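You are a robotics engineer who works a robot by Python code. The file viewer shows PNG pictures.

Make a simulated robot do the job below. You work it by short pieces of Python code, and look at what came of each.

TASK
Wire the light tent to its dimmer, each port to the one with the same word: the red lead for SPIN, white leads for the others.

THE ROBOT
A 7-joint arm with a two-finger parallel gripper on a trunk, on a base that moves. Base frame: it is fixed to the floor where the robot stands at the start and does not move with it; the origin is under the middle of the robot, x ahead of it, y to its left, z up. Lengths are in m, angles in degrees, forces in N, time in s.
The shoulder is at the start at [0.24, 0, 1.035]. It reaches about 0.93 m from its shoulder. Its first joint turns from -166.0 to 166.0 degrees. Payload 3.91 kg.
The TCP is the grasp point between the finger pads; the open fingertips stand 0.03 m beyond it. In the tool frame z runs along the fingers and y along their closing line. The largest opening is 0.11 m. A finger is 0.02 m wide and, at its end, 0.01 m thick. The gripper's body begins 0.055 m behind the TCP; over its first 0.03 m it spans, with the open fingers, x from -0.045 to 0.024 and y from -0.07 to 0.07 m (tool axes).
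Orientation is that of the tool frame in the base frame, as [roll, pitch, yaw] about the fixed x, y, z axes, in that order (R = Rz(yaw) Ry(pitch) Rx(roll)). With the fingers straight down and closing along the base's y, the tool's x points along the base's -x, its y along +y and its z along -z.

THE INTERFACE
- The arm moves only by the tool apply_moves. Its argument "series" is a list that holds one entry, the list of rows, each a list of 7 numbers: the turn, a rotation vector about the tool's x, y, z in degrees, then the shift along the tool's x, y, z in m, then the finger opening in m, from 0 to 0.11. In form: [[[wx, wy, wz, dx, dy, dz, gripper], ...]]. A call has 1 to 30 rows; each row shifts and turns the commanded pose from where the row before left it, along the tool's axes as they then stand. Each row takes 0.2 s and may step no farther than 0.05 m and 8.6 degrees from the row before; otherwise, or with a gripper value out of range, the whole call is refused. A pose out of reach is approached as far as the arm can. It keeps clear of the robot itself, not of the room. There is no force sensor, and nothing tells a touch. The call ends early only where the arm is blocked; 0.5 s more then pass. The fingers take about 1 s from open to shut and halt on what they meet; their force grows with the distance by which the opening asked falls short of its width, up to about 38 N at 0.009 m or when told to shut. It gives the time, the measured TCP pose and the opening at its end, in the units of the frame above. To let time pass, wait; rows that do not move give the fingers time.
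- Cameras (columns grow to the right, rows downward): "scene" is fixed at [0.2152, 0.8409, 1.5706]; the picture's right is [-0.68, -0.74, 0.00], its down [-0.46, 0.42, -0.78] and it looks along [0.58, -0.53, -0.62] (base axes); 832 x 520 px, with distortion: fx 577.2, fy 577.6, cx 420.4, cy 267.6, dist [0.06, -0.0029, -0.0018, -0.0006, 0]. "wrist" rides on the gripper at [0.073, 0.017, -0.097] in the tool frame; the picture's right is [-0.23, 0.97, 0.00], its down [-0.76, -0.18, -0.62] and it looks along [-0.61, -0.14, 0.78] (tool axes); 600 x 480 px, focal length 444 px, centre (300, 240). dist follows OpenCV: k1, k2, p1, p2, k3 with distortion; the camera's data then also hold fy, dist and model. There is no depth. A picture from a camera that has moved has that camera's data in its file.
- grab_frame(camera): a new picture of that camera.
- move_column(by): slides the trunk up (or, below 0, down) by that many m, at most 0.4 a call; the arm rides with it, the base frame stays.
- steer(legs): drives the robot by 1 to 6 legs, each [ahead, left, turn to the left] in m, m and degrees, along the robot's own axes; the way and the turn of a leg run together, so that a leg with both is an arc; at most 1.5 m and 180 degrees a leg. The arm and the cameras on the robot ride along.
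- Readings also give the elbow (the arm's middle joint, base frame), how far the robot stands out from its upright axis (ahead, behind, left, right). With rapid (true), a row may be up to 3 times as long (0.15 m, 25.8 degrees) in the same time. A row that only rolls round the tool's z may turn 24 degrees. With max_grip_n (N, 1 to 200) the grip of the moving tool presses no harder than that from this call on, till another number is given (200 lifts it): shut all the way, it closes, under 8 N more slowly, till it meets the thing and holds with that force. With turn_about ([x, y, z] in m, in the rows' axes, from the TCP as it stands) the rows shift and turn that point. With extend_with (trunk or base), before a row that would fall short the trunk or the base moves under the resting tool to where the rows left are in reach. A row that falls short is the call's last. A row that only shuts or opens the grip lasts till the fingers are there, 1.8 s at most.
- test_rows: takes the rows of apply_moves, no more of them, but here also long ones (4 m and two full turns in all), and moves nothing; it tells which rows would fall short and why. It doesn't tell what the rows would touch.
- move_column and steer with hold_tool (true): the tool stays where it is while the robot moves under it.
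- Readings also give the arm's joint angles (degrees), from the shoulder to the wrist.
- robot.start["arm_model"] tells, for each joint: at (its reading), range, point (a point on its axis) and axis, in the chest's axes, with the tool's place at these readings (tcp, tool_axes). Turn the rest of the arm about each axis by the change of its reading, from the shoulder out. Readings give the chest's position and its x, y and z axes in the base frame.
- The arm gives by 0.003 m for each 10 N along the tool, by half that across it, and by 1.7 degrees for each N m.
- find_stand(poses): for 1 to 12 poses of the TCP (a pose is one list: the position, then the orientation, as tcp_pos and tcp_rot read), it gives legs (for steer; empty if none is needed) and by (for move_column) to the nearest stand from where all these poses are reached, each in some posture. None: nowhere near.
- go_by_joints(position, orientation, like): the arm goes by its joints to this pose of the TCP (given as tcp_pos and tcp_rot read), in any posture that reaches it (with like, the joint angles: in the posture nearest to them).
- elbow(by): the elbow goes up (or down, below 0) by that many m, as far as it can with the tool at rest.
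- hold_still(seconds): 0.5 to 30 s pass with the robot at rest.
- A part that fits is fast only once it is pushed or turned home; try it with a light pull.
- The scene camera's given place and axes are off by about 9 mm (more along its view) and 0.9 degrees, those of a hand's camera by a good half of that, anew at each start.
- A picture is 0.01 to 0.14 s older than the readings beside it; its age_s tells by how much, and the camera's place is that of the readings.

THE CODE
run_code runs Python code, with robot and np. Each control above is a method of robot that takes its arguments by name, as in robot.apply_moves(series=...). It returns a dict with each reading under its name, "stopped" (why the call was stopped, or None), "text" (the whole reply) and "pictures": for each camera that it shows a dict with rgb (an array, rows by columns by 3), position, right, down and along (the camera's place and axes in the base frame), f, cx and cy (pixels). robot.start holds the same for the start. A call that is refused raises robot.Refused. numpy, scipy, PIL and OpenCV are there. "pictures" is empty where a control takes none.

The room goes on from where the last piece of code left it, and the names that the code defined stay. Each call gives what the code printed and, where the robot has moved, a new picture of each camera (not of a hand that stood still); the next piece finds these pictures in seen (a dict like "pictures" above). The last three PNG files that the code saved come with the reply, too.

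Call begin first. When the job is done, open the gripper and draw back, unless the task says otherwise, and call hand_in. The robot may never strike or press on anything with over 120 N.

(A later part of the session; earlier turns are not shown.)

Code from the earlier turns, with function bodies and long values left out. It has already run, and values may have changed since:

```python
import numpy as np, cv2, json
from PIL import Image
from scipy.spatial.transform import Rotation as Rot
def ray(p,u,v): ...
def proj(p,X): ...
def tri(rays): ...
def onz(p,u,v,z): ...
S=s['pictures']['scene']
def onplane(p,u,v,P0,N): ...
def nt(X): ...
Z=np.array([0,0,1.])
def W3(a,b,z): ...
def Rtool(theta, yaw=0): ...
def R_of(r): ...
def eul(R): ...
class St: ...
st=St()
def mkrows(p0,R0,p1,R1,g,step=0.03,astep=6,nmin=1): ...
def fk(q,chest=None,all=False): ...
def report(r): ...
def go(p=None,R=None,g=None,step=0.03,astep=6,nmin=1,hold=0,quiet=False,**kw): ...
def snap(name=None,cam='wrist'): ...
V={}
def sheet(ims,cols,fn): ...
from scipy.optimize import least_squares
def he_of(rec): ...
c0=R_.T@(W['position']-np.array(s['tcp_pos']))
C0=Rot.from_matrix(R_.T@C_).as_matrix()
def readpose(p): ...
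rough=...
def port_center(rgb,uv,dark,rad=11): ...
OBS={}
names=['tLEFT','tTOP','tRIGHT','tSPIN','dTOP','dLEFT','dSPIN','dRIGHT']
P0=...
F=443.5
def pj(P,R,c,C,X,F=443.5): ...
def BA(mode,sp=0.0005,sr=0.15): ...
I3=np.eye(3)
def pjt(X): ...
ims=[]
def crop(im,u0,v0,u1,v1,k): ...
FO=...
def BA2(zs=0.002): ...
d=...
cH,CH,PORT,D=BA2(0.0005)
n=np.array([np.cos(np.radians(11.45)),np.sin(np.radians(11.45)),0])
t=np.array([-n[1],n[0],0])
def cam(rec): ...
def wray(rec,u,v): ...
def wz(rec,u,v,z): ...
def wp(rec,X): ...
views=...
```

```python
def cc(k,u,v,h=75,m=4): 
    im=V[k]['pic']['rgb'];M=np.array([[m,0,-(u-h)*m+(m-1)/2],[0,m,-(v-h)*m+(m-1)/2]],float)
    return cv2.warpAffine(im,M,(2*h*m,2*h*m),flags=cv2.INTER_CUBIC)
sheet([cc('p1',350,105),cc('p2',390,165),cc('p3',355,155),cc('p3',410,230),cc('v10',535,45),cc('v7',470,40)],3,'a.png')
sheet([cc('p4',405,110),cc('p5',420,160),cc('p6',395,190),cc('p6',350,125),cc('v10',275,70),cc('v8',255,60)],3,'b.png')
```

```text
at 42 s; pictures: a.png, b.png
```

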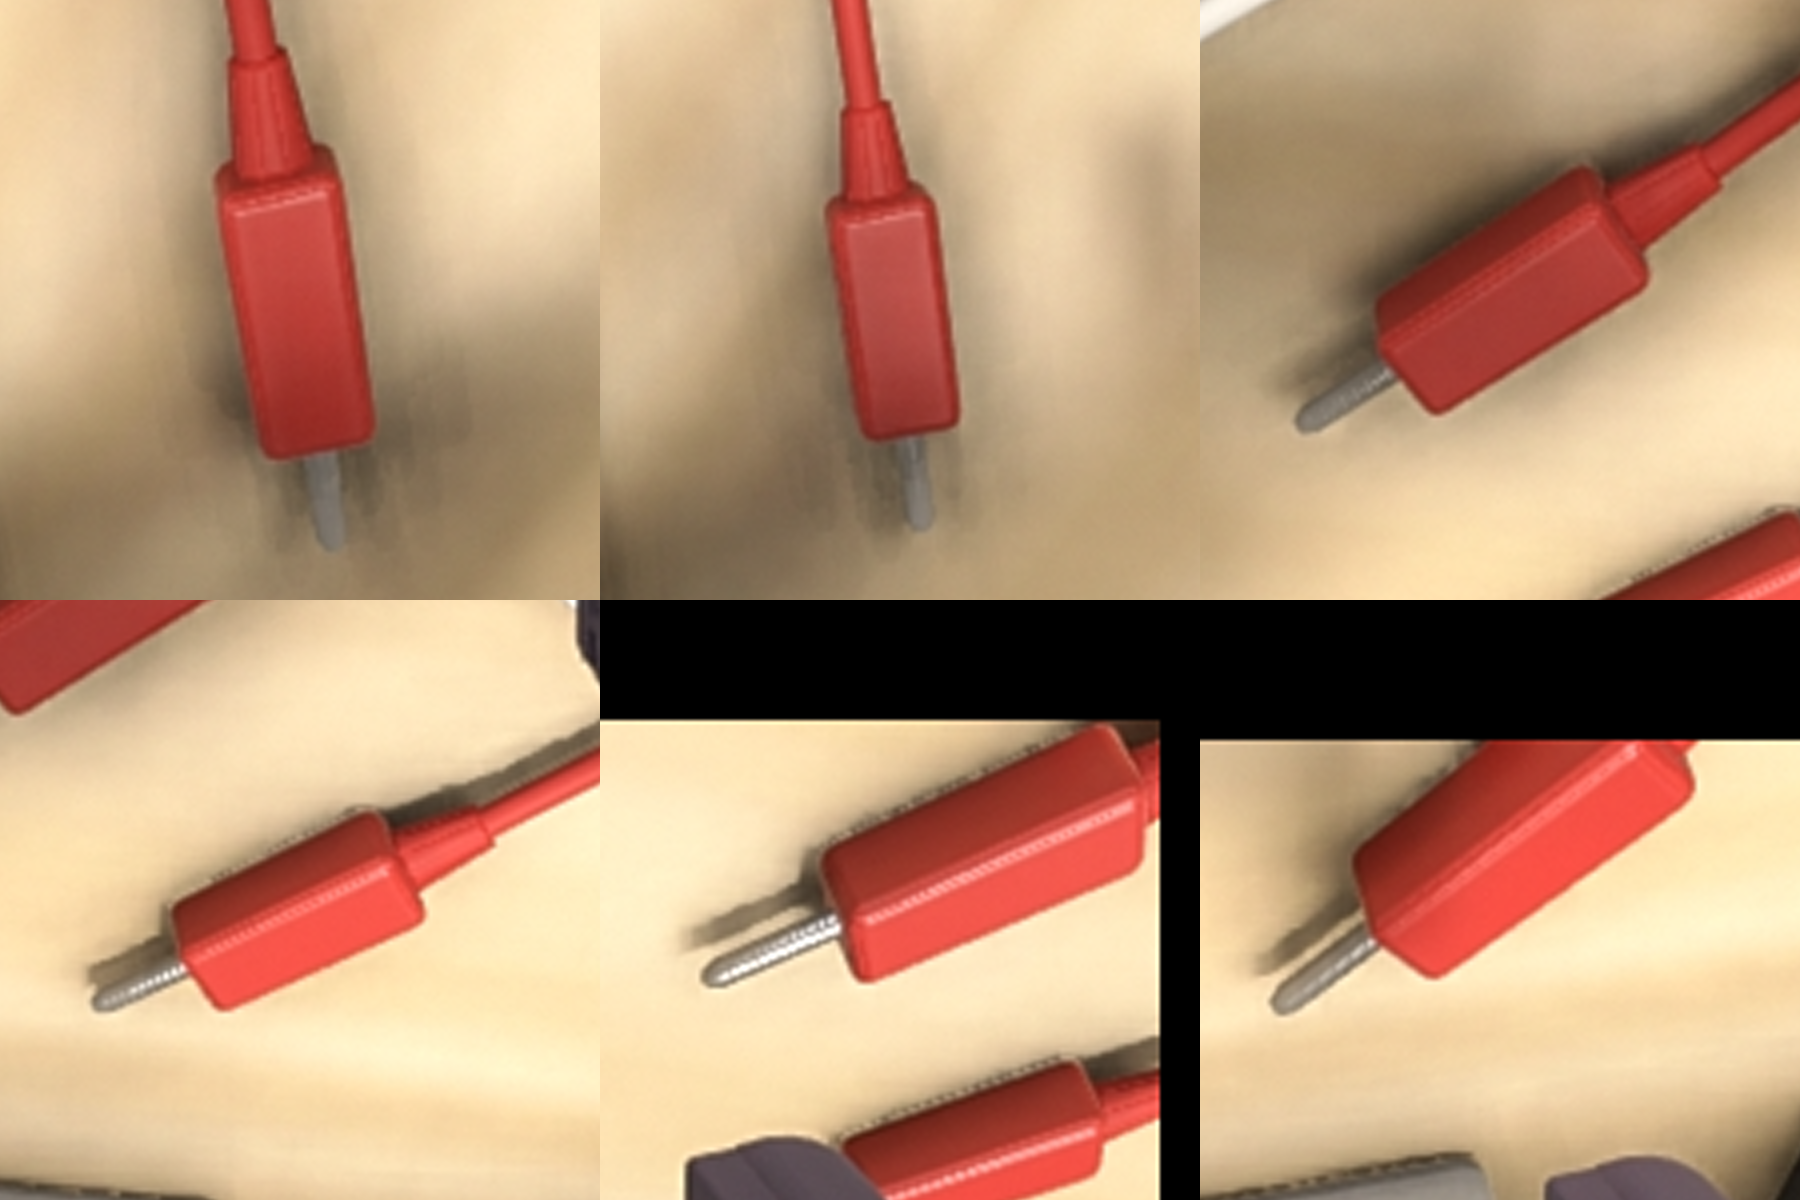

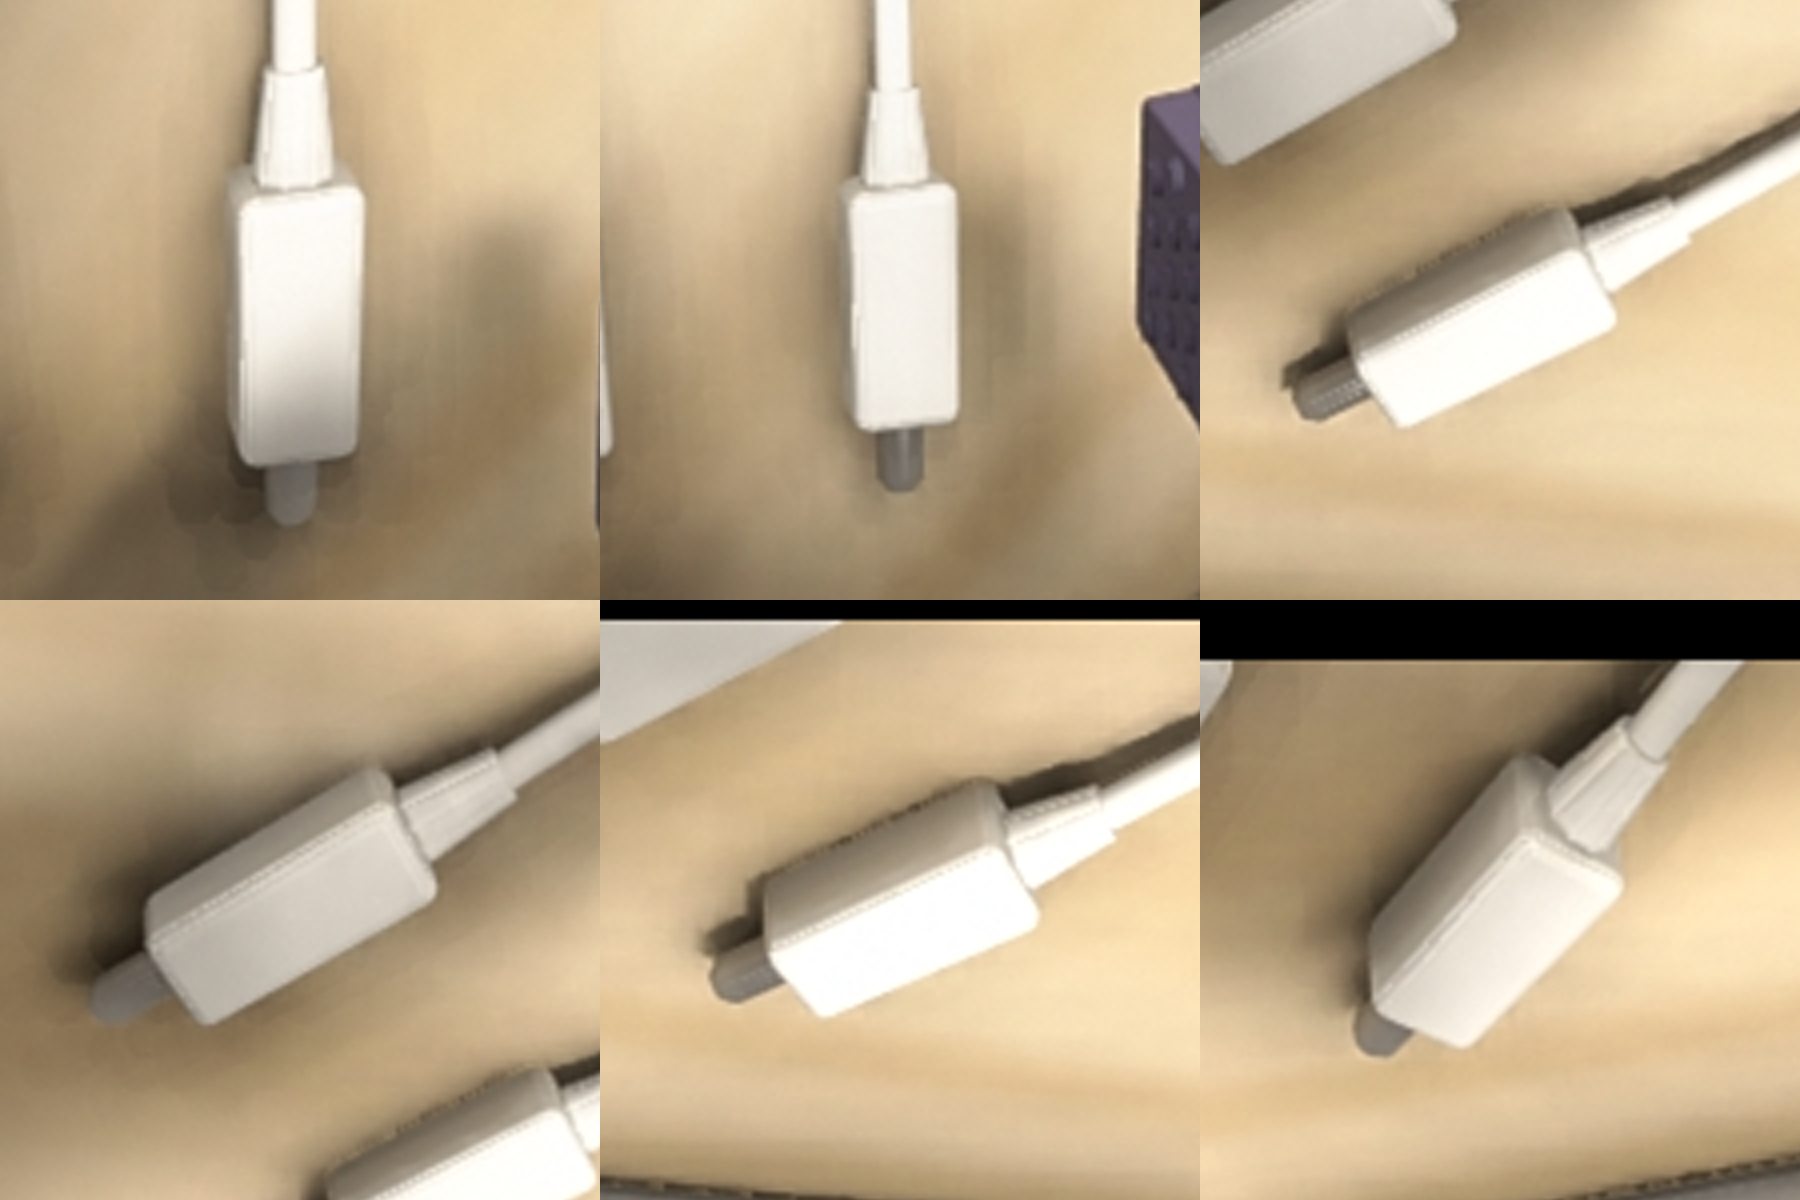

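```python
from scipy.ndimage import map_coordinates, gaussian_filter
from scipy.spatial import ConvexHull
def sph(k=7):
    o=[]
    for a in np.linspace(0,np.pi/2,4):
        for b in np.linspace(0,np.pi/2,4): o.append([np.cos(a)*np.cos(b),np.cos(a)*np.sin(b),np.sin(a)])
    return np.unique(np.round(o,6),axis=0)
SP=sph()
ang=np.linspace(0,2*np.pi,32,endpoint=False)
def circ(x,r): return np.c_[np.full(32,x),r*np.cos(ang),r*np.sin(ang)]
# plug frame: origin at centre of the body, +x toward pin, z up
def parts(d):
    L,Wd,H,rr,pl,pr,bl,b0,b1=[d[k] for k in('L','W','H','rr','pl','pr','bl','b0','b1')]
    box=np.vstack([(SP*rr+np.array([L/2-rr,Wd/2-rr,H/2-rr]))*np.array([a,b,c]) for a in(1,-1) for b in(1,-1) for c in(1,-1)])
    ch=d['ch']
    pin=np.vstack([circ(L/2,pr),circ(L/2+pl-ch,pr),circ(L/2+pl,pr*d['tr'])])
    boot=np.vstack([circ(-L/2,b0),circ(-L/2-bl,b1)])
    return {'box':box,'pin':pin,'boot':boot}
def hull2(uv):
    return uv[ConvexHull(uv).vertices]   # CCW in (u,v)
def sdist(poly,Q):
    A=poly;B=np.roll(poly,-1,0);E=B-A;Ln=np.linalg.norm(E,axis=1)+1e-12
    N=np.c_[E[:,1],-E[:,0]]/Ln[:,None]
    return (np.einsum('qkj,kj->qk',Q[:,None,:]-A[None],N)).max(1)
def samp(poly,sp=1.5):
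    A=poly;B=np.roll(poly,-1,0);E=B-A;Ln=np.linalg.norm(E,axis=1);cs=np.r_[0,np.cumsum(Ln)]
    ss=np.arange(0,cs[-1],sp);i=np.searchsorted(cs,ss,side='right')-1
    return A[i]+E[i]*((ss-cs[i])/Ln[i])[:,None],np.c_[E[i,1],-E[i,0]]/Ln[i][:,None]
def feat(rgb,kind):
    f=gaussian_filter(rgb.astype(float),(0.5,0.5,0))
    if kind=='red': return (f[...,0]-f[...,1])/(f[...,0]+f[...,1]+10)
    return -(f[...,0]-f[...,2])/(f[...,0]+f[...,2]+10)
def edges(Fi,Pn,Nn,rng,thr):
    ss=np.arange(-rng,rng+.01,.25)
    Q=Pn[:,None,:]+ss[None,:,None]*Nn[:,None,:]
    v=map_coordinates(Fi,[Q[...,1],Q[...,0]],order=1,mode='nearest')
    g=-(v[:,4:]-v[:,:-4]);sg=ss[2:-2]
    j=(g*np.exp(-(sg/rng)**2/2)).argmax(1);gm=g[np.arange(len(j)),j]
    ok=(gm>thr)&(j>0)&(j<len(sg)-1)&(Pn[:,0]>4)&(Pn[:,0]<595)&(Pn[:,1]>4)&(Pn[:,1]<475)
    w=np.clip(g-0.6*gm[:,None],0,None)*(np.abs(sg[None]-sg[j][:,None])<1.3)
    off=(w*sg).sum(1)/(w.sum(1)+1e-12)
    return Pn+Nn*off[:,None],ok
def Rplug(yaw,pitch=0,roll=0):
    return np.column_stack([n,t,Z])@Rot.from_euler('ZYX',[yaw,pitch,roll],degrees=True).as_matrix()
def polys(rec,d,p,Rp):
    return {k:hull2(wp(rec,X@Rp.T+p)) for k,X in parts(d).items()}
def fingermask(rec):
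    im=rec['pic']['rgb'].astype(int);m=((im[...,2]>im[...,1]+3)&(im[...,0]<im[...,2]+15)&(im.max(2)<170)).astype(np.uint8)
    m=cv2.morphologyEx(m,cv2.MORPH_OPEN,np.ones((5,5),np.uint8))
    vv,uu=np.mgrid[:480,:600];m|=(vv>376-uu*0.139).astype(np.uint8)
    return cv2.dilate(m,np.ones((7,7),np.uint8))>0
def collect(rec,d,p,Rp,kind,rng):
    pl=polys(rec,d,p,Rp);out=[];fm=fingermask(rec)
    cab=wp(rec,Rp@np.array([-d['L']/2-d['bl'],0,0])+p)
    for k,po in pl.items():
        Pn,Nn=samp(po);ok=np.ones(len(Pn),bool)
        for k2 in pl:
            if k2!=k: ok&=sdist(pl[k2],Pn)>1.5
        if k=='boot':
            ax=cab-wp(rec,p);ax/=np.linalg.norm(ax);ok&=Nn@ax<0.5
        E,o2=edges(feat(rec['pic']['rgb'],kind if k!='pin' else 'white'),Pn,Nn,rng,0.06 if(kind=='red' and k!='pin') else 0.015)
        ok&=o2;ok&=~fm[np.clip(E[:,1].round().astype(int),0,479),np.clip(E[:,0].round().astype(int),0,599)]
        out.append((k,E[ok]))
    return out
def draw(rec,d,p,Rp,h=75,m=4,E=None,ctr=None):
    u,v=np.round(wp(rec,p) if ctr is None else ctr);M=np.array([[m,0,-(u-h)*m+(m-1)/2],[0,m,-(v-h)*m+(m-1)/2]],float)
    im=cv2.warpAffine(rec['pic']['rgb'],M,(2*h*m,2*h*m),flags=cv2.INTER_CUBIC).copy()
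    for po in polys(rec,d,p,Rp).values():
        cv2.polylines(im,[np.round((po@M[:,:2].T+M[:,2])*16).astype(np.int32)],True,(0,90,255),1,cv2.LINE_AA,4)
    if E:
        for k,e in E:
            for q in e@M[:,:2].T+M[:,2]: cv2.circle(im,(int(q[0]),int(q[1])),1,(0,200,0),-1)
    return im
def fitmulti(keys,d,x0,kind,free=(),rngs=(7,5,3,2),shift=0.7):
    # x0: n,t,z(mm),yaw,pitch,roll
    d=dict(d);x=np.r_[x0,[d[k]*1000 for k in free],np.zeros(2*len(keys))].astype(float);nf=6+len(free)
    def unp(x):
        dd=dict(d);dd.update({k:x[6+i]/1000 for i,k in enumerate(free)});return dd,W3(*(x[:3]/1000)),Rplug(*x[3:6])
    for rng in rngs:
        dd,p,Rp=unp(x);Es={k:collect(V[k],dd,p,Rp,kind,rng) for k in keys}
        def f(x):
            dd,p,Rp=unp(x);o=[]
            for i,k in enumerate(keys):
                pl=polys(V[k],dd,p,Rp)
                for nm,e in Es[k]:
                    if len(e): o+=list(sdist(pl[nm],e+x[nf+2*i:nf+2*i+2]))
            return np.r_[o,x[nf:]/shift*1.0,x[4]/2,x[5]/2]
        r=least_squares(f,x,loss='soft_l1',f_scale=0.7,diff_step=None,x_scale=1.0,max_nfev=25);x=r.x
    dd,p,Rp=unp(x)
    print('pose',x[:6],{k:round(dd[k]*1000,2) for k in free},'rms',np.sqrt(np.mean(r.fun**2)).round(2),'shift',x[nf:].round(1))
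    return dd,p,Rp,x[:6],[draw(V[k],dd,p,Rp,E=Es[k]) for k in keys]
DR=dict(L=.027,W=.011,H=.011,rr=.0012,pl=.014,pr=.00175,bl=.011,b0=.004,b1=.0028,ch=.002,tr=.4)
DW=dict(L=.026,W=.012,H=.012,rr=.0012,pl=.0095,pr=.00275,bl=.011,b0=.004,b1=.0028,ch=.0015,tr=.5)
for nm,l in {'R2':[('p1',349,106),('p2',388,168),('p3',358,152)],'C1':[('p4',404,113),('p5',420,162),('p6',391,194)],'C2':[('p4',303,128),('p5',332,171),('p6',348,124)],'R1':[('p3',410,232),('v10',556,45),('g0',511,144)]}.items():
    X,e=tri([wray(V[k],u,v) for k,u,v in l]);print(nm,nt(X),np.round(e,4))
```

```text
R2 [0.7522 0.0956 0.8064] [0.0003 0.0004 0.0002]
C1 [ 0.7914 -0.0167  0.8042] [0.0007 0.0009 0.0003]
C2 [ 0.7599 -0.0428  0.8058] [0.0003 0.0004 0.0002]
R1 [0.7959 0.1369 0.7799] [0.0114 0.019  0.0076]
at 42 s; pictures: none, as the robot has not moved
```

```python
fr=('L','W','H','pl','pr','bl','b0','b1')
DR1,pR2,RR2,xR2,im1=fitmulti(['p1','p2','p3','g0','v11'],DR,[752.2,95.6,806,-47,0,0],'red',fr)
DW1,pC1,RC1,xC1,im2=fitmulti(['p4','p5','p6','v10','v8'],DW,[791.4,-16.7,805.5,-47,0,0],'white',fr)
sheet(im1,3,'a.png');sheet(im2,3,'b.png')
```

```text
pose [752.541   95.0436 805.2874 -45.2465   0.8469   1.027 ] {'L': np.float64(27.11), 'W': np.float64(11.55), 'H': np.float64(11.01), 'pl': np.float64(14.11), 'pr': np.float64(1.41), 'bl': np.float64(10.98), 'b0': np.float64(3.99), 'b1': np.float64(2.51)} rms 0.29 shift [ 0.6  0.3 -0.6  0.1 -0.4 -0.8  1.1 -0.1  1.2  0. ]
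pose [790.6035 -16.6484 805.3372 -49.7304   0.5523   1.8337] {'L': np.float64(27.32), 'W': np.float64(11.87), 'H': np.float64(11.12), 'pl': np.float64(9.02), 'pr': np.float64(2.36), 'bl': np.float64(10.58), 'b0': np.float64(4.16), 'b1': np.float64(2.78)} rms 0.41 shift [ 0.6  0.4 -0.2 -0.5  1.   0.1 -0.7  0.2 -0.4 -0.8]
at 42 s; pictures: a.png, b.png
```

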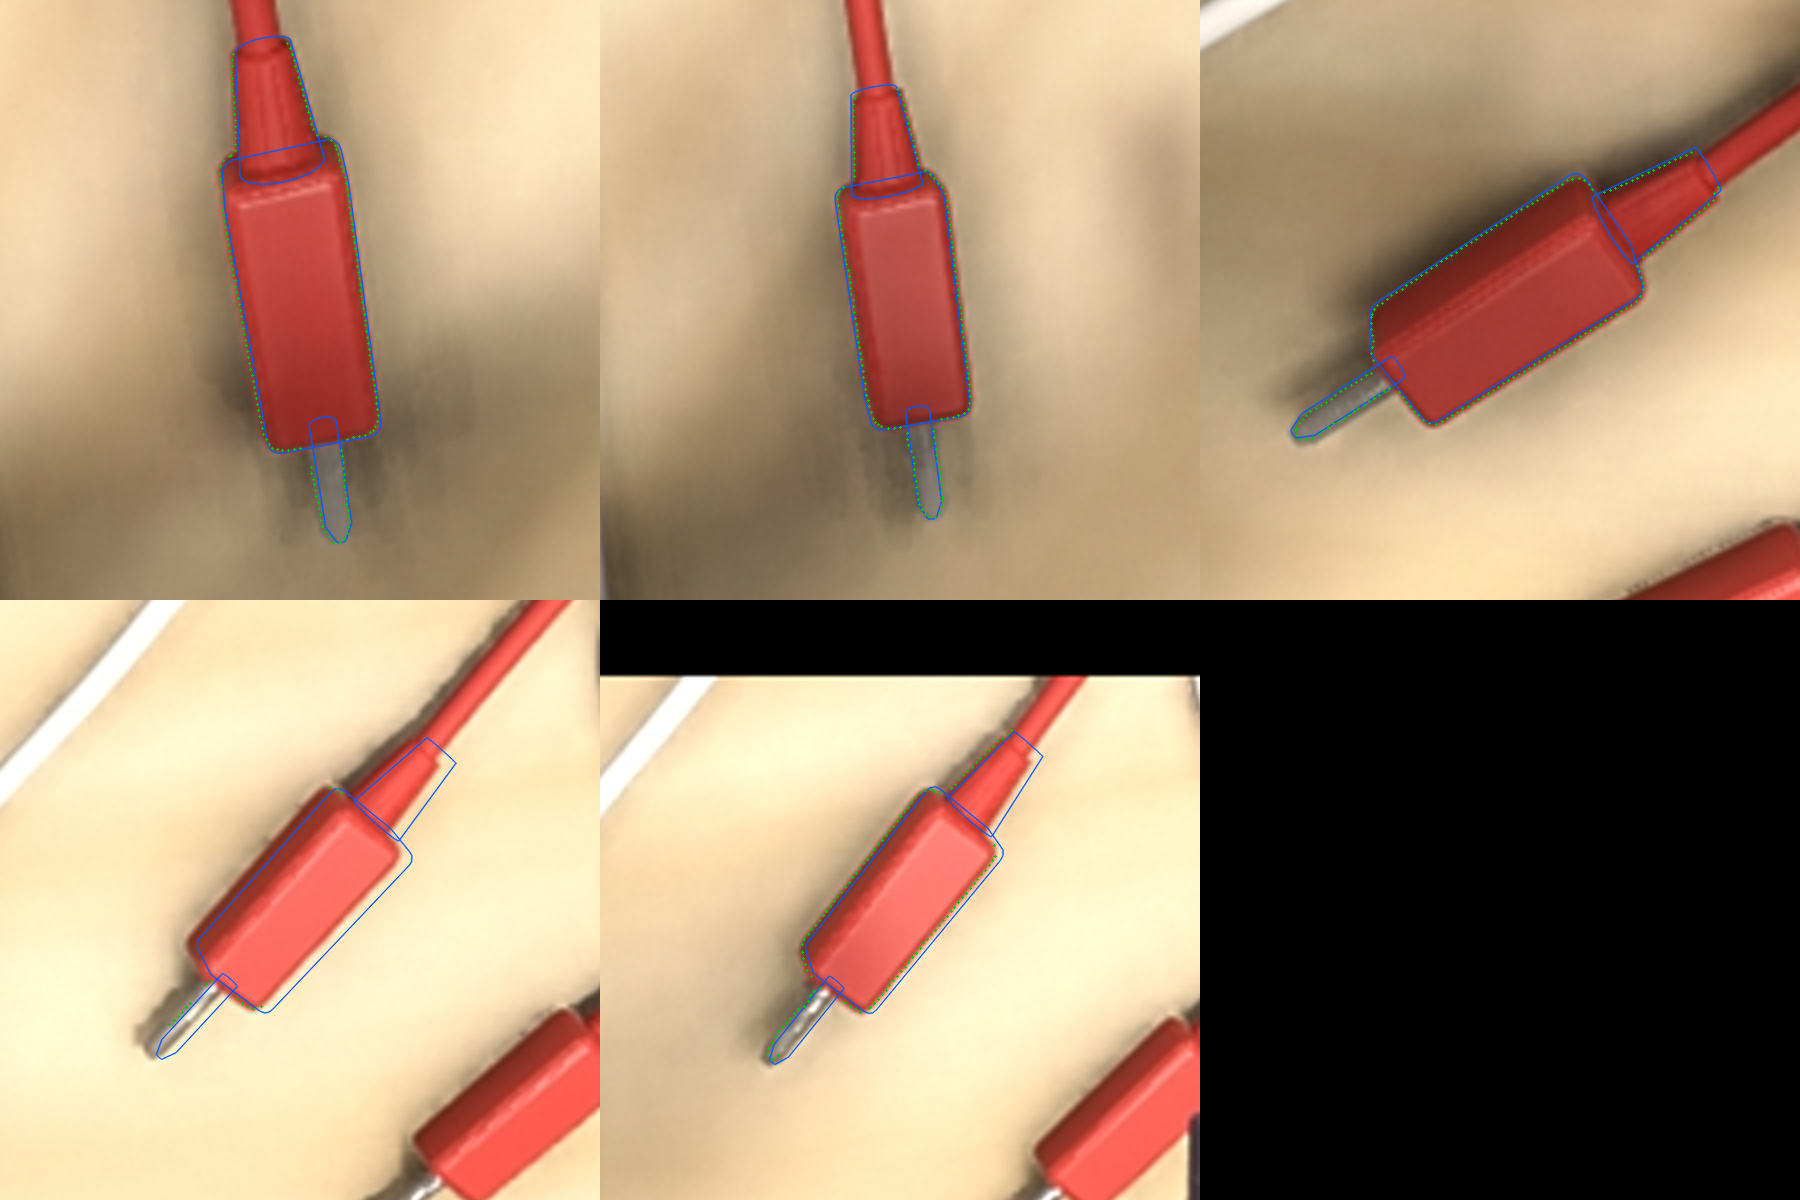

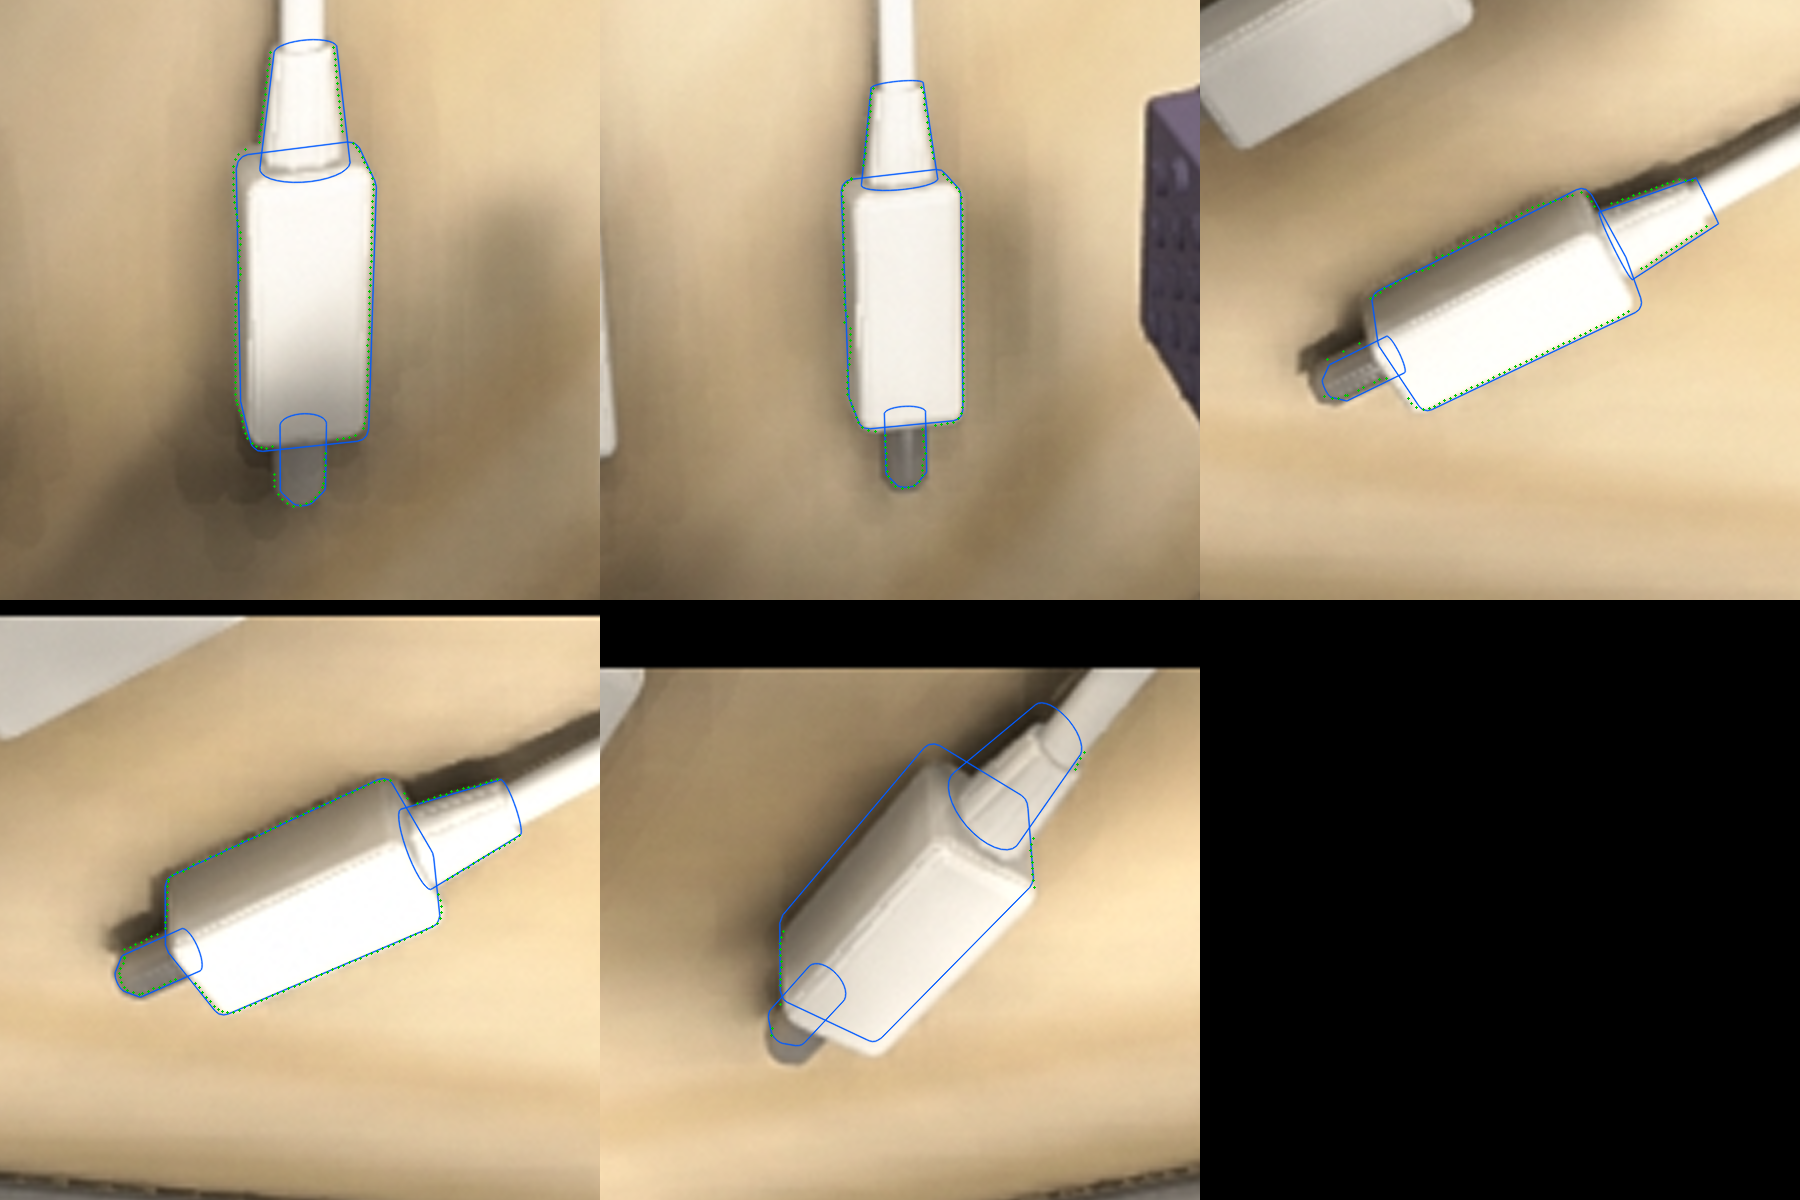

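```python
n_old=np.array([0.975,0.222,0]);n_old/=np.linalg.norm(n_old);t_old=np.array([-n_old[1],n_old[0],0])
errs={'v0':(-.5,-.4,-1),'v1':(-1.5,-.1,-3.3),'v2':(-1.4,-.9,-.9),'v3':(-2.4,.8,-2.7),'v4':(-2.8,-.2,-2),'v5':(-1.5,.8,-1.3),'v6':(-3.4,2.1,-.3),'v7':(-3.4,-.2,-3),'v8':(-2.4,.3,-2.1),'v9':(-2.7,.2,-2.1),'v10':(-.6,1,-1.3),'v11':(-2.2,-.5,-1.9),
'p1':(-2.5,1.1,-.4),'p2':(-1.5,2.4,-3.3),'p3':(-2.3,.3,-1.3),'p4':(-2.5,-.2,-1.7),'p5':(-3.4,-.8,.5),'p6':(-.9,-.8,-.3)}
dl=[];dw=[]
for k,e in errs.items():
    P,R=readpose(V[k]['pic']);Pr=V[k]['cmd'][0]+(n_old*e[0]+t_old*e[1]+Z*e[2])/1000
    dl.append(R.T@(P-Pr));dw.append(nt(P-Pr));print(k,dl[-1]*1000,dw[-1]*1000)
print(np.mean(dl,0)*1000,np.std(dl,0)*1000,np.mean(dw,0)*1000,np.std(dw,0)*1000)
for k in ['g0.11','g0.06','g0.03','g0.012','g0']: print(nt(readpose(V[k]['pic'])[0]))
```

```text
v0 [-0.015   0.1654 -0.579 ] [-0.1386  0.1625  0.5632]
v1 [-2.0903  0.9233 -0.0695] [1.9196 0.9721 0.7724]
v2 [-1.0842  1.1978  0.9481] [ 1.3819  1.2344 -0.2752]
v3 [-1.9367  1.0483  0.7956] [2.0442 1.1061 0.2838]
v4 [-2.564   0.3126  0.7461] [2.2118 1.472  0.4118]
v5 [-1.2197  0.7885  0.7218] [ 1.6071  0.1664 -0.1411]
v6 [-2.3216 -0.7637  1.2991] [ 2.6806 -0.6879  0.0403]
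v7 [-1.9069  0.3636  0.111 ] [1.6968 0.415  0.8541]
v8 [-2.8894 -0.8371  0.8319] [ 2.9408 -0.7542  0.724 ]
v9 [-1.9472  0.3957  0.8517] [ 2.1057 -0.4858  0.0611]
v10 [-0.6619 -0.047   1.9827] [ 1.3162  0.5994 -1.5098]
v11 [-1.4114  0.8911  0.9899] [ 1.3913  0.9227 -0.9894]
p1 [-1.5307  1.8977  1.2348] [ 2.422   0.2584 -1.2395]
p2 [-0.6281  1.0772 -1.0361] [1.3785 0.1381 0.8421]
p3 [-3.122  -0.3577  0.0733] [ 3.0543  0.7383 -0.081 ]
p4 [-0.05    0.8951  0.8787] [ 0.6664  0.5987 -0.8794]
p5 [-1.213   1.1921  1.8062] [ 1.3447  0.3561 -2.0542]
p6 [-0.8757 -0.5046  1.7769] [ 0.9983 -0.168  -1.776 ]
[-1.526   0.4799  0.7424] [0.8744 0.735  0.7765] [ 1.7234  0.3913 -0.244 ] [0.7804 0.6219 0.916 ]
[0.7198 0.0172 0.9495]
[0.7195 0.0167 0.9492]
[0.7195 0.0167 0.9492]
[0.7195 0.0167 0.9492]
[0.7195 0.0167 0.9492]
at 42 s; pictures: none, as the robot has not moved
```

```python
c0=c0+np.mean(dl,0);print(c0)
def snap(name=None):
    r=robot.grab_frame(camera='wrist');p=r['pictures']['wrist']
    P,R=readpose(p);l=st.last
    P2=np.array(l['tcp_pos']);R2=R_of(l)
    rec=dict(name=name,pic=p,cmd=(st.p.copy(),st.R.copy()),r={k:v for k,v in l.items() if k!='pictures'})
    if np.linalg.norm(P-P2)<0.004: rec['pose']=((P+P2)/2,Rot.from_matrix([R,R2]).mean().as_matrix())
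    else: rec['pose']=(P,R)
    rec['pose0']=rec['pose']
    if name: V[name]=rec
    return rec
cH,CH,PORT,D=BA2(0.0005)
print(cH)
for i,k in enumerate(rough):
    P,R=readpose(V[k]['pic']);V[k]['pose']=(P+D[i,:3],R@Rot.from_rotvec(D[i,3:]).as_matrix())
d=PORT['tLEFT']-PORT['dRIGHT'];hd=np.arctan2(-d[0],d[1]);print(np.degrees(hd))
n=np.array([np.cos(hd),np.sin(hd),0]);t=np.array([-n[1],n[0],0])
for nm in names: print(nm,nt(PORT[nm]))
NF=np.mean([PORT[k]@n for k in names]);ZP=np.mean([PORT[k][2] for k in names])
RES=0.0002;T0_,T1_,Z0_,Z1_=-0.07,0.47,0.80,0.90
TT,ZZ=np.meshgrid(np.arange(T1_,T0_,-RES),np.arange(Z1_,Z0_,-RES))
GX=(NF*n)[None,None]+TT[...,None]*t+ZZ[...,None]*Z
def rect(rec,GX=GX):
    uv=wp(rec,GX.reshape(-1,3)).reshape(*GX.shape[:2],2).astype(np.float32)
    im=cv2.remap(rec['pic']['rgb'],uv[...,0],uv[...,1],cv2.INTER_CUBIC)
    m=cv2.remap((~fingermask(rec)).astype(np.uint8),uv[...,0],uv[...,1],cv2.INTER_NEAREST)
    return im,m>0
ims=[]
for k in ['v2','v3','v7','v8']:
    im,m=rect(V[k]);im[~m]//=3;ims.append(cv2.resize(im,None,fx=.6,fy=.6,interpolation=cv2.INTER_AREA))
sheet(ims,1,'a.png')
```

```text
[ 0.0721  0.0181 -0.0968]
cost 22.846175854437387 dc [ 0.5521 -1.807   0.6668] +- [0.269  0.265  0.5097] dR [-0.445  -0.0303 -0.5181] finger [-0.2578  0.8747  0.1337] [0.063  0.0759 0.4478] fres [-0.23   -0.0379  0.1897  0.3198 -0.0562 -0.1225 -0.0843 -0.3177 -0.0482  0.1303  0.1482 -0.4573  0.2324 -0.069  -0.1586  0.6122]
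   tLEFT [0.8449 0.3366 0.8395]
   tTOP [0.845  0.2965 0.8394]
   tRIGHT [0.8451 0.2564 0.8394]
   tSPIN [0.8451 0.2163 0.8394]
   dTOP [0.8449 0.096  0.8395]
   dLEFT [0.8449 0.056  0.8395]
   dSPIN [0.8448 0.0161 0.8396]
   dRIGHT [ 0.8448 -0.0238  0.8396]
[ 0.0726  0.0163 -0.0961]
11.429920907995005
tLEFT [0.8448 0.3369 0.8395]
tTOP [0.8449 0.2968 0.8394]
tRIGHT [0.845  0.2567 0.8394]
tSPIN [0.8451 0.2166 0.8394]
dTOP [0.8449 0.0963 0.8395]
dLEFT [0.8448 0.0563 0.8395]
dSPIN [0.8448 0.0164 0.8396]
dRIGHT [ 0.8448 -0.0235  0.8396]
at 42 s; pictures: a.png
```

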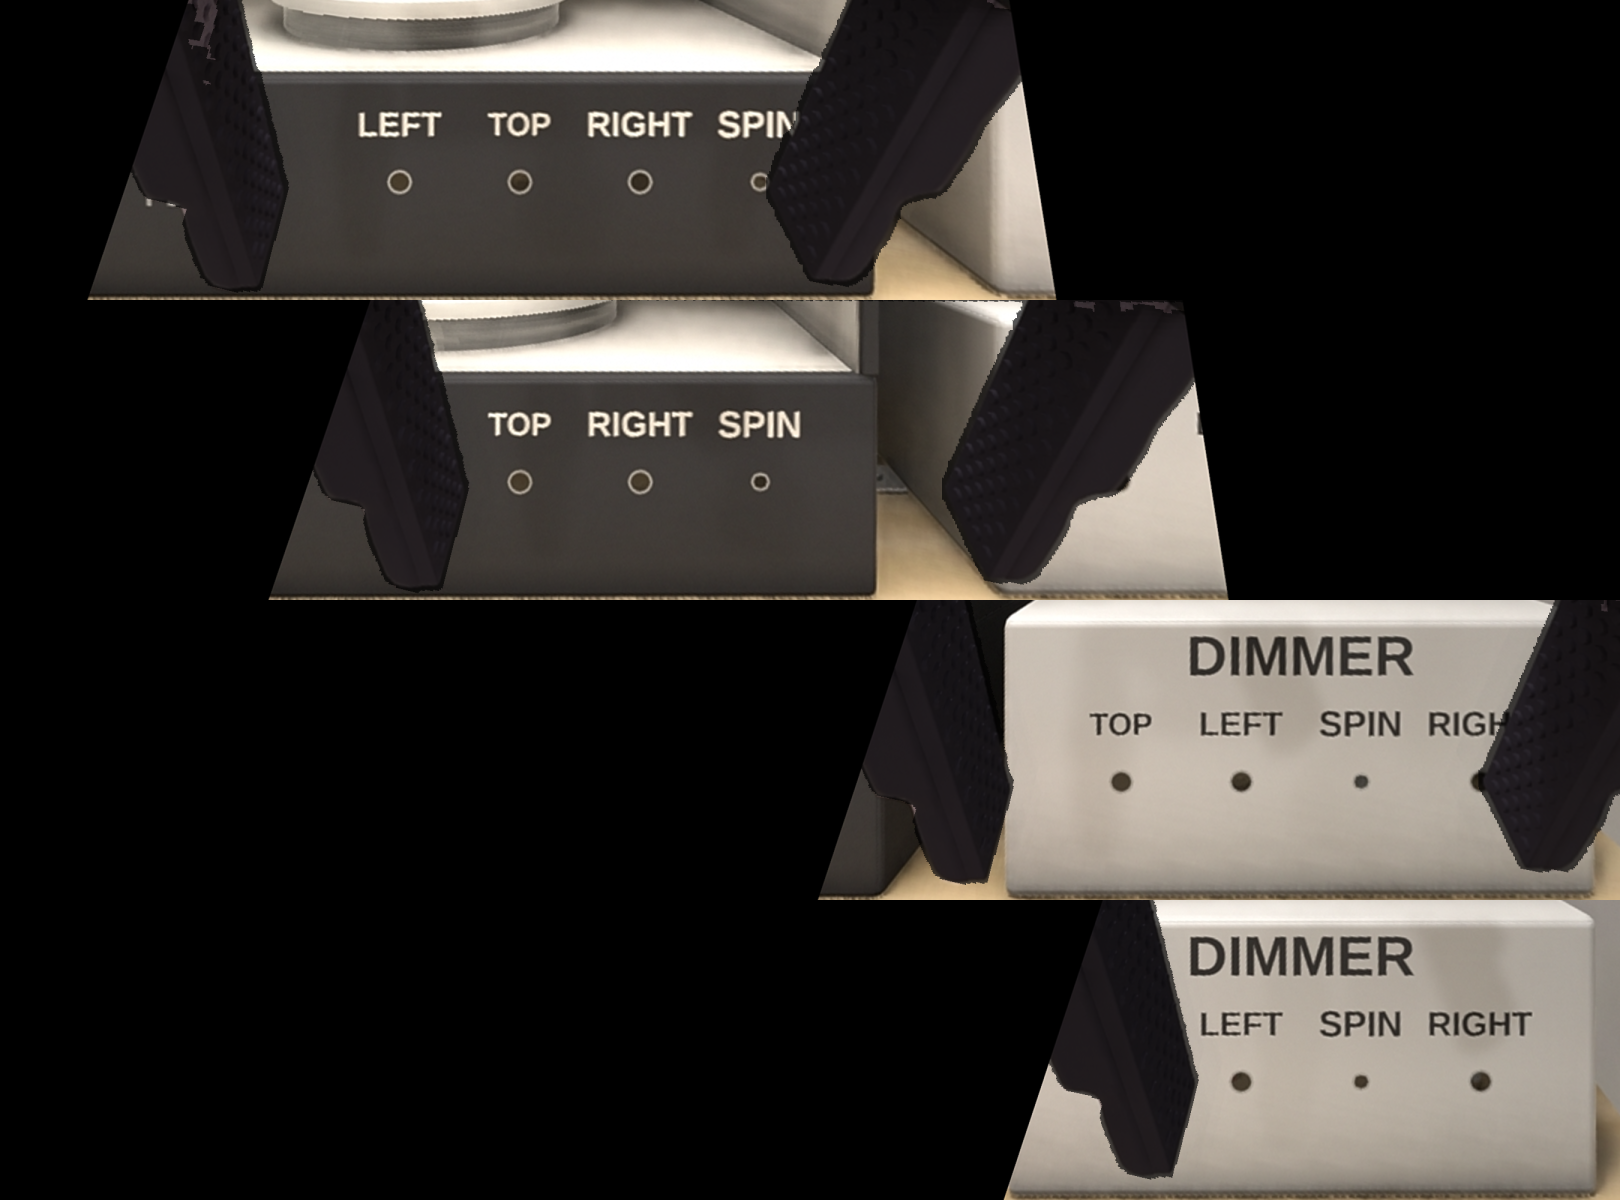

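```python
def gray(im): return im.astype(np.float32).mean(2)
RG={k:gray(rect(V[k])[0]) for k in ['v2','v3','v7','v8']}
REF=np.where(TT>0.237,RG['v2'],np.where(TT>0.17,RG['v3'],np.where(TT>0.036,RG['v7'],RG['v8'])))
def tz2ij(tt,zz): return int(round((Z1_-zz)/RES)),int(round((T1_-tt)/RES))
PATCH=[]
for nm in names:
    tc=PORT[nm]@t
    PATCH.append((nm,)+tz2ij(tc,ZP)+(28,28))
    hw={'LEFT':.014,'TOP':.0105,'RIGHT':.0175,'SPIN':.014}[nm[1:]]
    for dt in np.linspace(-hw+.003,hw-.003,3 if hw<.015 else 4): PATCH.append((nm+'_l',)+tz2ij(tc+dt,ZP+.019)+(32,25))
for dt in np.linspace(.002,.069,6): PATCH.append(('dD',)+tz2ij(dt,0.881)+(40,32))
def locate(rec,verbose=True,sp=0.0008,sr=0.15,near=None):
    if 'pose0' not in rec: rec['pose0']=readpose(rec['pic'])
    P0_,R0_=rec['pose0'];rec['pose']=rec['pose0']
    tc=P0_@t;j0=max(0,tz2ij(tc+0.16,.85)[1]);j1=min(TT.shape[1],tz2ij(tc-0.16,.85)[1])
    for it,S_ in enumerate((22,6)):
        im,m=rect(rec,GX[:,j0:j1]);g=gray(im);X=[];U=[];us=[]
        for nm,i,j,hi,hj in PATCH:
            jj=j-j0
            if jj-hj-S_<0 or jj+hj+S_+1>g.shape[1] or i-hi-S_<0: continue
            if not m[i-hi:i+hi+1,jj-hj:jj+hj+1].all(): continue
            cr=cv2.matchTemplate(g[i-hi-S_:i+hi+S_+1,jj-hj-S_:jj+hj+S_+1],REF[i-hi:i+hi+1,j-hj:j+hj+1],cv2.TM_CCOEFF_NORMED)
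            a,b=np.unravel_index(cr.argmax(),cr.shape)
            if cr[a,b]<0.88 or min(a,b)==0 or max(a,b)==2*S_: continue
            da=(cr[a-1,b]-cr[a+1,b])/(2*(cr[a-1,b]-2*cr[a,b]+cr[a+1,b]));db=(cr[a,b-1]-cr[a,b+1])/(2*(cr[a,b-1]-2*cr[a,b]+cr[a,b+1]))
            X.append(GX[i,j]);U.append(wp(rec,GX[i,j]-Z*RES*(a+da-S_)-t*RES*(b+db-S_)));us.append(nm)
        if len(X)<3:
            if verbose: print('locate: too few',len(X))
            rec['pose']=rec['pose0'];rec['nloc']=0;return None
        X=np.array(X);U=np.array(U)
        def f(x): return np.r_[((pj(P0_+x[:3],R0_@Rot.from_rotvec(x[3:]).as_matrix(),cH,CH,X)-U)/0.12).ravel(),x[:3]/sp,x[3:]/np.radians(sr)]
        r=least_squares(f,np.zeros(6),x_scale=0.001,loss='soft_l1',f_scale=2)
        rec['pose']=(P0_+r.x[:3],R0_@Rot.from_rotvec(r.x[3:]).as_matrix())
    rec['nloc']=len(X)
    if verbose: print('locate n=%d rms=%.2fpx'%(len(X),np.sqrt(np.mean(r.fun[:-6]**2))*.12),'dP',np.round(nt(r.x[:3])*1000,2),'dR',np.round(np.degrees(r.x[3:]),2))
    return rec['pose']
for k in ['v4','v5','v6','v9','v10','v11','g0']: locate(V[k])
# lead lengths
def sc(pts): return np.array([onz(S,260+a/4-.5,200+b/4-.5,0.792) for a,b in pts])
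leads={'C':[(895,360),(915,450),(945,570),(948,660),(975,712),(1025,732),(1062,710),(1058,630),(1020,500),(973,355)],
'R':[(736,525),(760,660),(800,780),(812,890),(850,948),(895,960),(938,940),(940,840),(905,750),(845,520)],
'A':[(315,1005),(420,950),(530,890),(640,805),(720,772),(770,737),(815,740),(838,770),(820,810),(740,860),(660,912),(520,1000),(365,1085)],
'B':[(612,985),(640,870),(680,765),(740,650),(780,610),(820,598),(860,612),(866,655),(820,740),(760,880),(700,1055)]}
for k,p in leads.items():
    X=sc(p);print(k,np.linalg.norm(np.diff(X,axis=0),axis=1).sum())
```

```text
locate n=17 rms=0.10px dP [-0.79  1.17 -0.44] dR [ 0.24 -0.12  0.3 ]
locate n=17 rms=0.08px dP [-0.07 -0.2  -0.25] dR [-0.07 -0.18  0.12]
locate n=17 rms=0.08px dP [-0.68  0.26 -0.29] dR [-0.12 -0.05 -0.12]
locate n=23 rms=0.08px dP [-0.24  0.12  0.18] dR [-0.12 -0.15  0.01]
locate n=23 rms=0.10px dP [-0.23  0.19  1.06] dR [ 0.1  -0.06 -0.01]
locate n=23 rms=0.06px dP [-0.52  0.22 -0.17] dR [-0.   -0.14  0.05]
locate n=8 rms=0.06px dP [ 0.39  1.   -0.85] dR [-0.01 -0.09  0.04]
C 0.5227299274441638
R 0.5173612208780558
A 0.5055363514626727
B 0.49624277293131963
at 42 s; pictures: none, as the robot has not moved
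```

```python
TH=25;ZT=0.7995
OFF=W3(-0.0022,0.0003,-0.0015)   # true - commanded
def tcp_for(pc,yaw,th=TH,dz=0.0,back=0.004,L=0.0272):
    # TCP for a plug whose body centre is pc
    R=Rtool(th,yaw);h=Rplug(yaw)[:,0]
    Q=pc+h*(L/2-back-0.0195*np.cos(np.radians(th)))+Z*(-0.0055+0.001+dz)
    return Q-R@np.array([0.00975,0,0.030]),R
go(W3(0.74,0.0,0.92),Rtool(10,0),g=0.05)
go(W3(0.75,0.2567,0.91),Rtool(TH,0),g=0.012)
P,R=tcp_for(PORT['tRIGHT']-n*(0.0136+0.03),0)
print(nt(P))
go(P-OFF,R,hold=2)
a=snap('t0');locate(a);ref=a['pose'][0].copy();refc=st.p.copy();print('true-target',nt(ref-P)*1000,np.degrees(Rot.from_matrix(R.T@a['pose'][1]).as_rotvec()))
for d in [(0,0,0),(0,1,0),(0,1,0),(0,-1,0),(0,-1,0),(0,-.5,0),(0,.5,0),(0,0,1),(0,0,1),(0,0,-1),(0,0,-1),(0,0,-.5),(0,0,.5),(2,0,0),(2,0,0),(2,0,0),(-2,0,0),(-4,0,0)]:
    go(st.p+W3(*d)/1000,hold=2,quiet=True);a=snap();locate(a,False)
    tip=lambda P,R:P+R@np.array([-0.02,0,0.039])
    print(np.round(nt(st.p-refc)*1000,1),'vis tip',np.round(nt(tip(*a['pose'])-tip(*V['t0']['pose']))*1000,2),'read',np.round(nt(np.array(st.last['tcp_pos'])-ref)*1000,1),a['nloc'])
```

```text
t=43.7 ntz [0.7386 0.0006 0.9167] err(mm,ntz) [-1.4  0.6 -3.3] rot [0.14 0.3  0.23] g 0.05 q [37.9, 101.2, -85.5, 108.4, -86.4, 85.7, -119.9] chest 1.0365 
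t=46.0 ntz [0.7473 0.2573 0.9078] err(mm,ntz) [-2.7  0.6 -2.2] rot [0.04 0.2  0.3 ] g 0.0119 q [2.0, 104.0, -93.9, 97.7, -101.4, 82.1, -93.6] chest 1.0365 
[0.7895 0.2567 0.8662]
t=47.0 ntz [0.7903 0.2571 0.866 ] err(mm,ntz) [-1.4  0.7 -1.7] rot [-0.1   0.2   0.21] g 0.0119 q [0.0, 100.0, -97.8, 89.9, -104.6, 77.6, -98.3] chest 1.0365 
locate n=8 rms=0.05px dP [ 0.08  0.82 -0.27] dR [ 0.08 -0.03  0.07]
true-target [ 0.8667  0.8859 -0.3102] [-0.0225  0.1804  0.2557]
[0. 0. 0.] vis tip [-0.03 -0.28  0.38] read [ 0.  -0.7  0.3] 8
[0. 1. 0.] vis tip [-0.08 -0.25  0.39] read [-0.1 -0.6  0.3] 8
[0. 2. 0.] vis tip [-0.09  1.59  0.38] read [-1.   0.4 -1.4] 7
[0. 1. 0.] vis tip [-0.22 -0.16  0.33] read [-1.5 -0.9  0.9] 8
[0. 0. 0.] vis tip [-0.33 -1.54  0.39] read [-1.  -2.4  0.1] 7
[-0.  -0.5  0. ] vis tip [-0.41 -1.39  0.36] read [-1.1 -2.3  0. ] 7
[0. 0. 0.] vis tip [-0.48 -1.4   1.47] read [-1.6 -1.3  1.6] 7
[0. 0. 1.] vis tip [-0.44 -1.4   1.36] read [-1.6 -1.2  1.5] 7
[0. 0. 2.] vis tip [-0.4  -1.43  2.44] read [ 0.4 -1.9  3.2] 8
[0. 0. 1.] vis tip [-0.28 -1.44  1.28] read [ 0.7 -1.5  1.2] 7
[0. 0. 0.] vis tip [-0.3  -1.41  1.35] read [ 0.7 -1.5  1.3] 7
[ 0.   0.  -0.5] vis tip [-0.41 -1.4   0.35] read [-0.1 -1.6  0. ] 7
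[0. 0. 0.] vis tip [-0.39 -1.42  0.4 ] read [-0.1 -1.7  0.1] 7
[2. 0. 0.] vis tip [ 0.97 -1.61  0.41] read [ 0.4 -2.3  1. ] 7
[4. 0. 0.] vis tip [ 3.84 -1.29  0.38] read [ 2.8 -1.7  0. ] 7
[6. 0. 0.] vis tip [ 5.4  -1.6   0.39] read [ 4.4 -1.5  0.3] 7
[4. 0. 0.] vis tip [ 3.8  -1.32  1.38] read [ 3.6 -2.5  0.3] 7
[-0.  0.  0.] vis tip [ 0.02 -1.58  1.45] read [-0.7 -2.5  1.5] 7
at 60 s; pictures: scene, wrist
```

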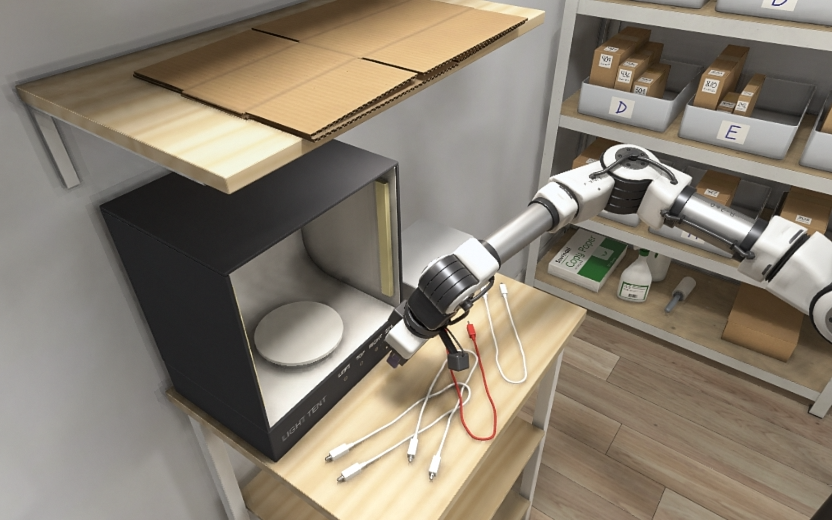

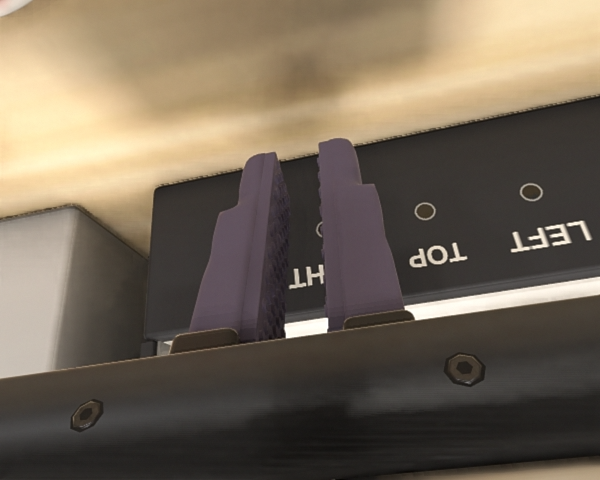

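```python
DW=dict(L=.0272,W=.0117,H=.0111,rr=.0012,pl=.0092,pr=.0026,bl=.0107,b0=.0041,b1=.0028,ch=.0015,tr=.5)
DR=dict(L=.0272,W=.0117,H=.0111,rr=.0012,pl=.0141,pr=.0016,bl=.0109,b0=.004,b1=.0025,ch=.0015,tr=.4)
DM={'red':DR,'white':DW}
ZC=0.8048
def fit1(rec,kind,x0,rngs=(8,5,3,2),sig=(50,50,0.3,50,0.5,0.5),show=True):
    # x0: n,t,z (mm), yaw,pitch,roll ; priors sig
    d=DM[kind];x=np.array(x0,float);x0=x.copy()
    for rng in rngs:
        Es=collect(rec,d,W3(*(x[:3]/1000)),Rplug(*x[3:]),kind,rng)
        def f(x):
            pl=polys(rec,d,W3(*(x[:3]/1000)),Rplug(*x[3:]));o=[]
            for nm,e in Es:
                if len(e): o+=list(sdist(pl[nm],e))
            return np.r_[o,3*(x-x0)/np.array(sig)]
        r=least_squares(f,x,loss='soft_l1',f_scale=0.7,max_nfev=25);x=r.x
    if show: print('fit',np.round(x,2),'n',[len(e) for _,e in Es],'rms',np.sqrt(np.mean(r.fun[:-6]**2)).round(2))
    return x,draw(rec,d,W3(*(x[:3]/1000)),Rplug(*x[3:]),E=Es)
_,pC1,_,xC1,_=fitmulti(['p4','p5','p6','v10'],DW,[789.8,-16.7,805,-49.7,0,0],'white')
_,pC2,_,xC2,_=fitmulti(['p4','p5','p6'],DW,[759,-43,805,-47,0,0],'white')
_,pR2,_,xR2,_=fitmulti(['p1','p2','p3'],DR,[751.5,95,805,-45,0,0],'red')
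go(W3(0.76,0.25,0.91),g=0.034)
P,R=tcp_for(W3(xC1[0]/1000,xC1[1]/1000,ZC),xC1[3])
go(P-OFF+Z*0.07-n*0.015,R)
go(P-OFF+Z*0.018,R,hold=2)
a=snap('hC1');locate(a)
x,im=fit1(a,'white',[xC1[0],xC1[1],ZC*1000,xC1[3],0,0])
Image.fromarray(im).save('a.png')
```

```text
pose [789.2773 -16.2574 805.4581 -49.8707   0.4647  -0.7869] {} rms 0.36 shift [-0.1  1.  -0.9 -0.   0.4  0.6  1.1 -0.5]
pose [758.8641 -42.1244 804.8303 -49.8719  -0.9288   2.7281] {} rms 0.31 shift [ 0.1  1.1 -0.4 -0.   1.5 -0. ]
pose [751.6365  95.603  804.2513 -45.2569   0.7946   1.0945] {} rms 0.3 shift [ 0.7  0.3 -0.8  0.2  0.7 -0.6]
t=60.4 ntz [0.7576 0.2497 0.9088] err(mm,ntz) [-2.4 -0.3 -1.2] rot [-0.1   0.1   0.21] g 0.0341 q [3.0, 104.1, -93.7, 96.6, -101.3, 81.5, -95.6] chest 1.0329 
t=62.6 ntz [ 0.7678 -0.0078  0.9038] err(mm,ntz) [-1.  -0.4  0.7] rot [0.02 0.1  0.05] g 0.0341 q [28.9, 107.0, -95.0, 105.4, -97.5, 91.3, -65.5] chest 1.0343 
t=63.5 ntz [ 0.7817 -0.0074  0.8503] err(mm,ntz) [-2.1  0.1 -0.8] rot [ 0.44 -0.   -0.13] g 0.0341 q [26.6, 103.0, -100.4, 103.1, -102.2, 87.8, -64.4] chest 1.0344 
locate n=4 rms=0.12px dP [ 0.28 -0.18 -0.68] dR [-0.32  0.01  0.07]
fit [789.58 -16.69 805.69 -49.66  -0.01   0.46] n [114, 13, 22] rms 0.43
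at 64 s; pictures: scene, wrist, a.png
```

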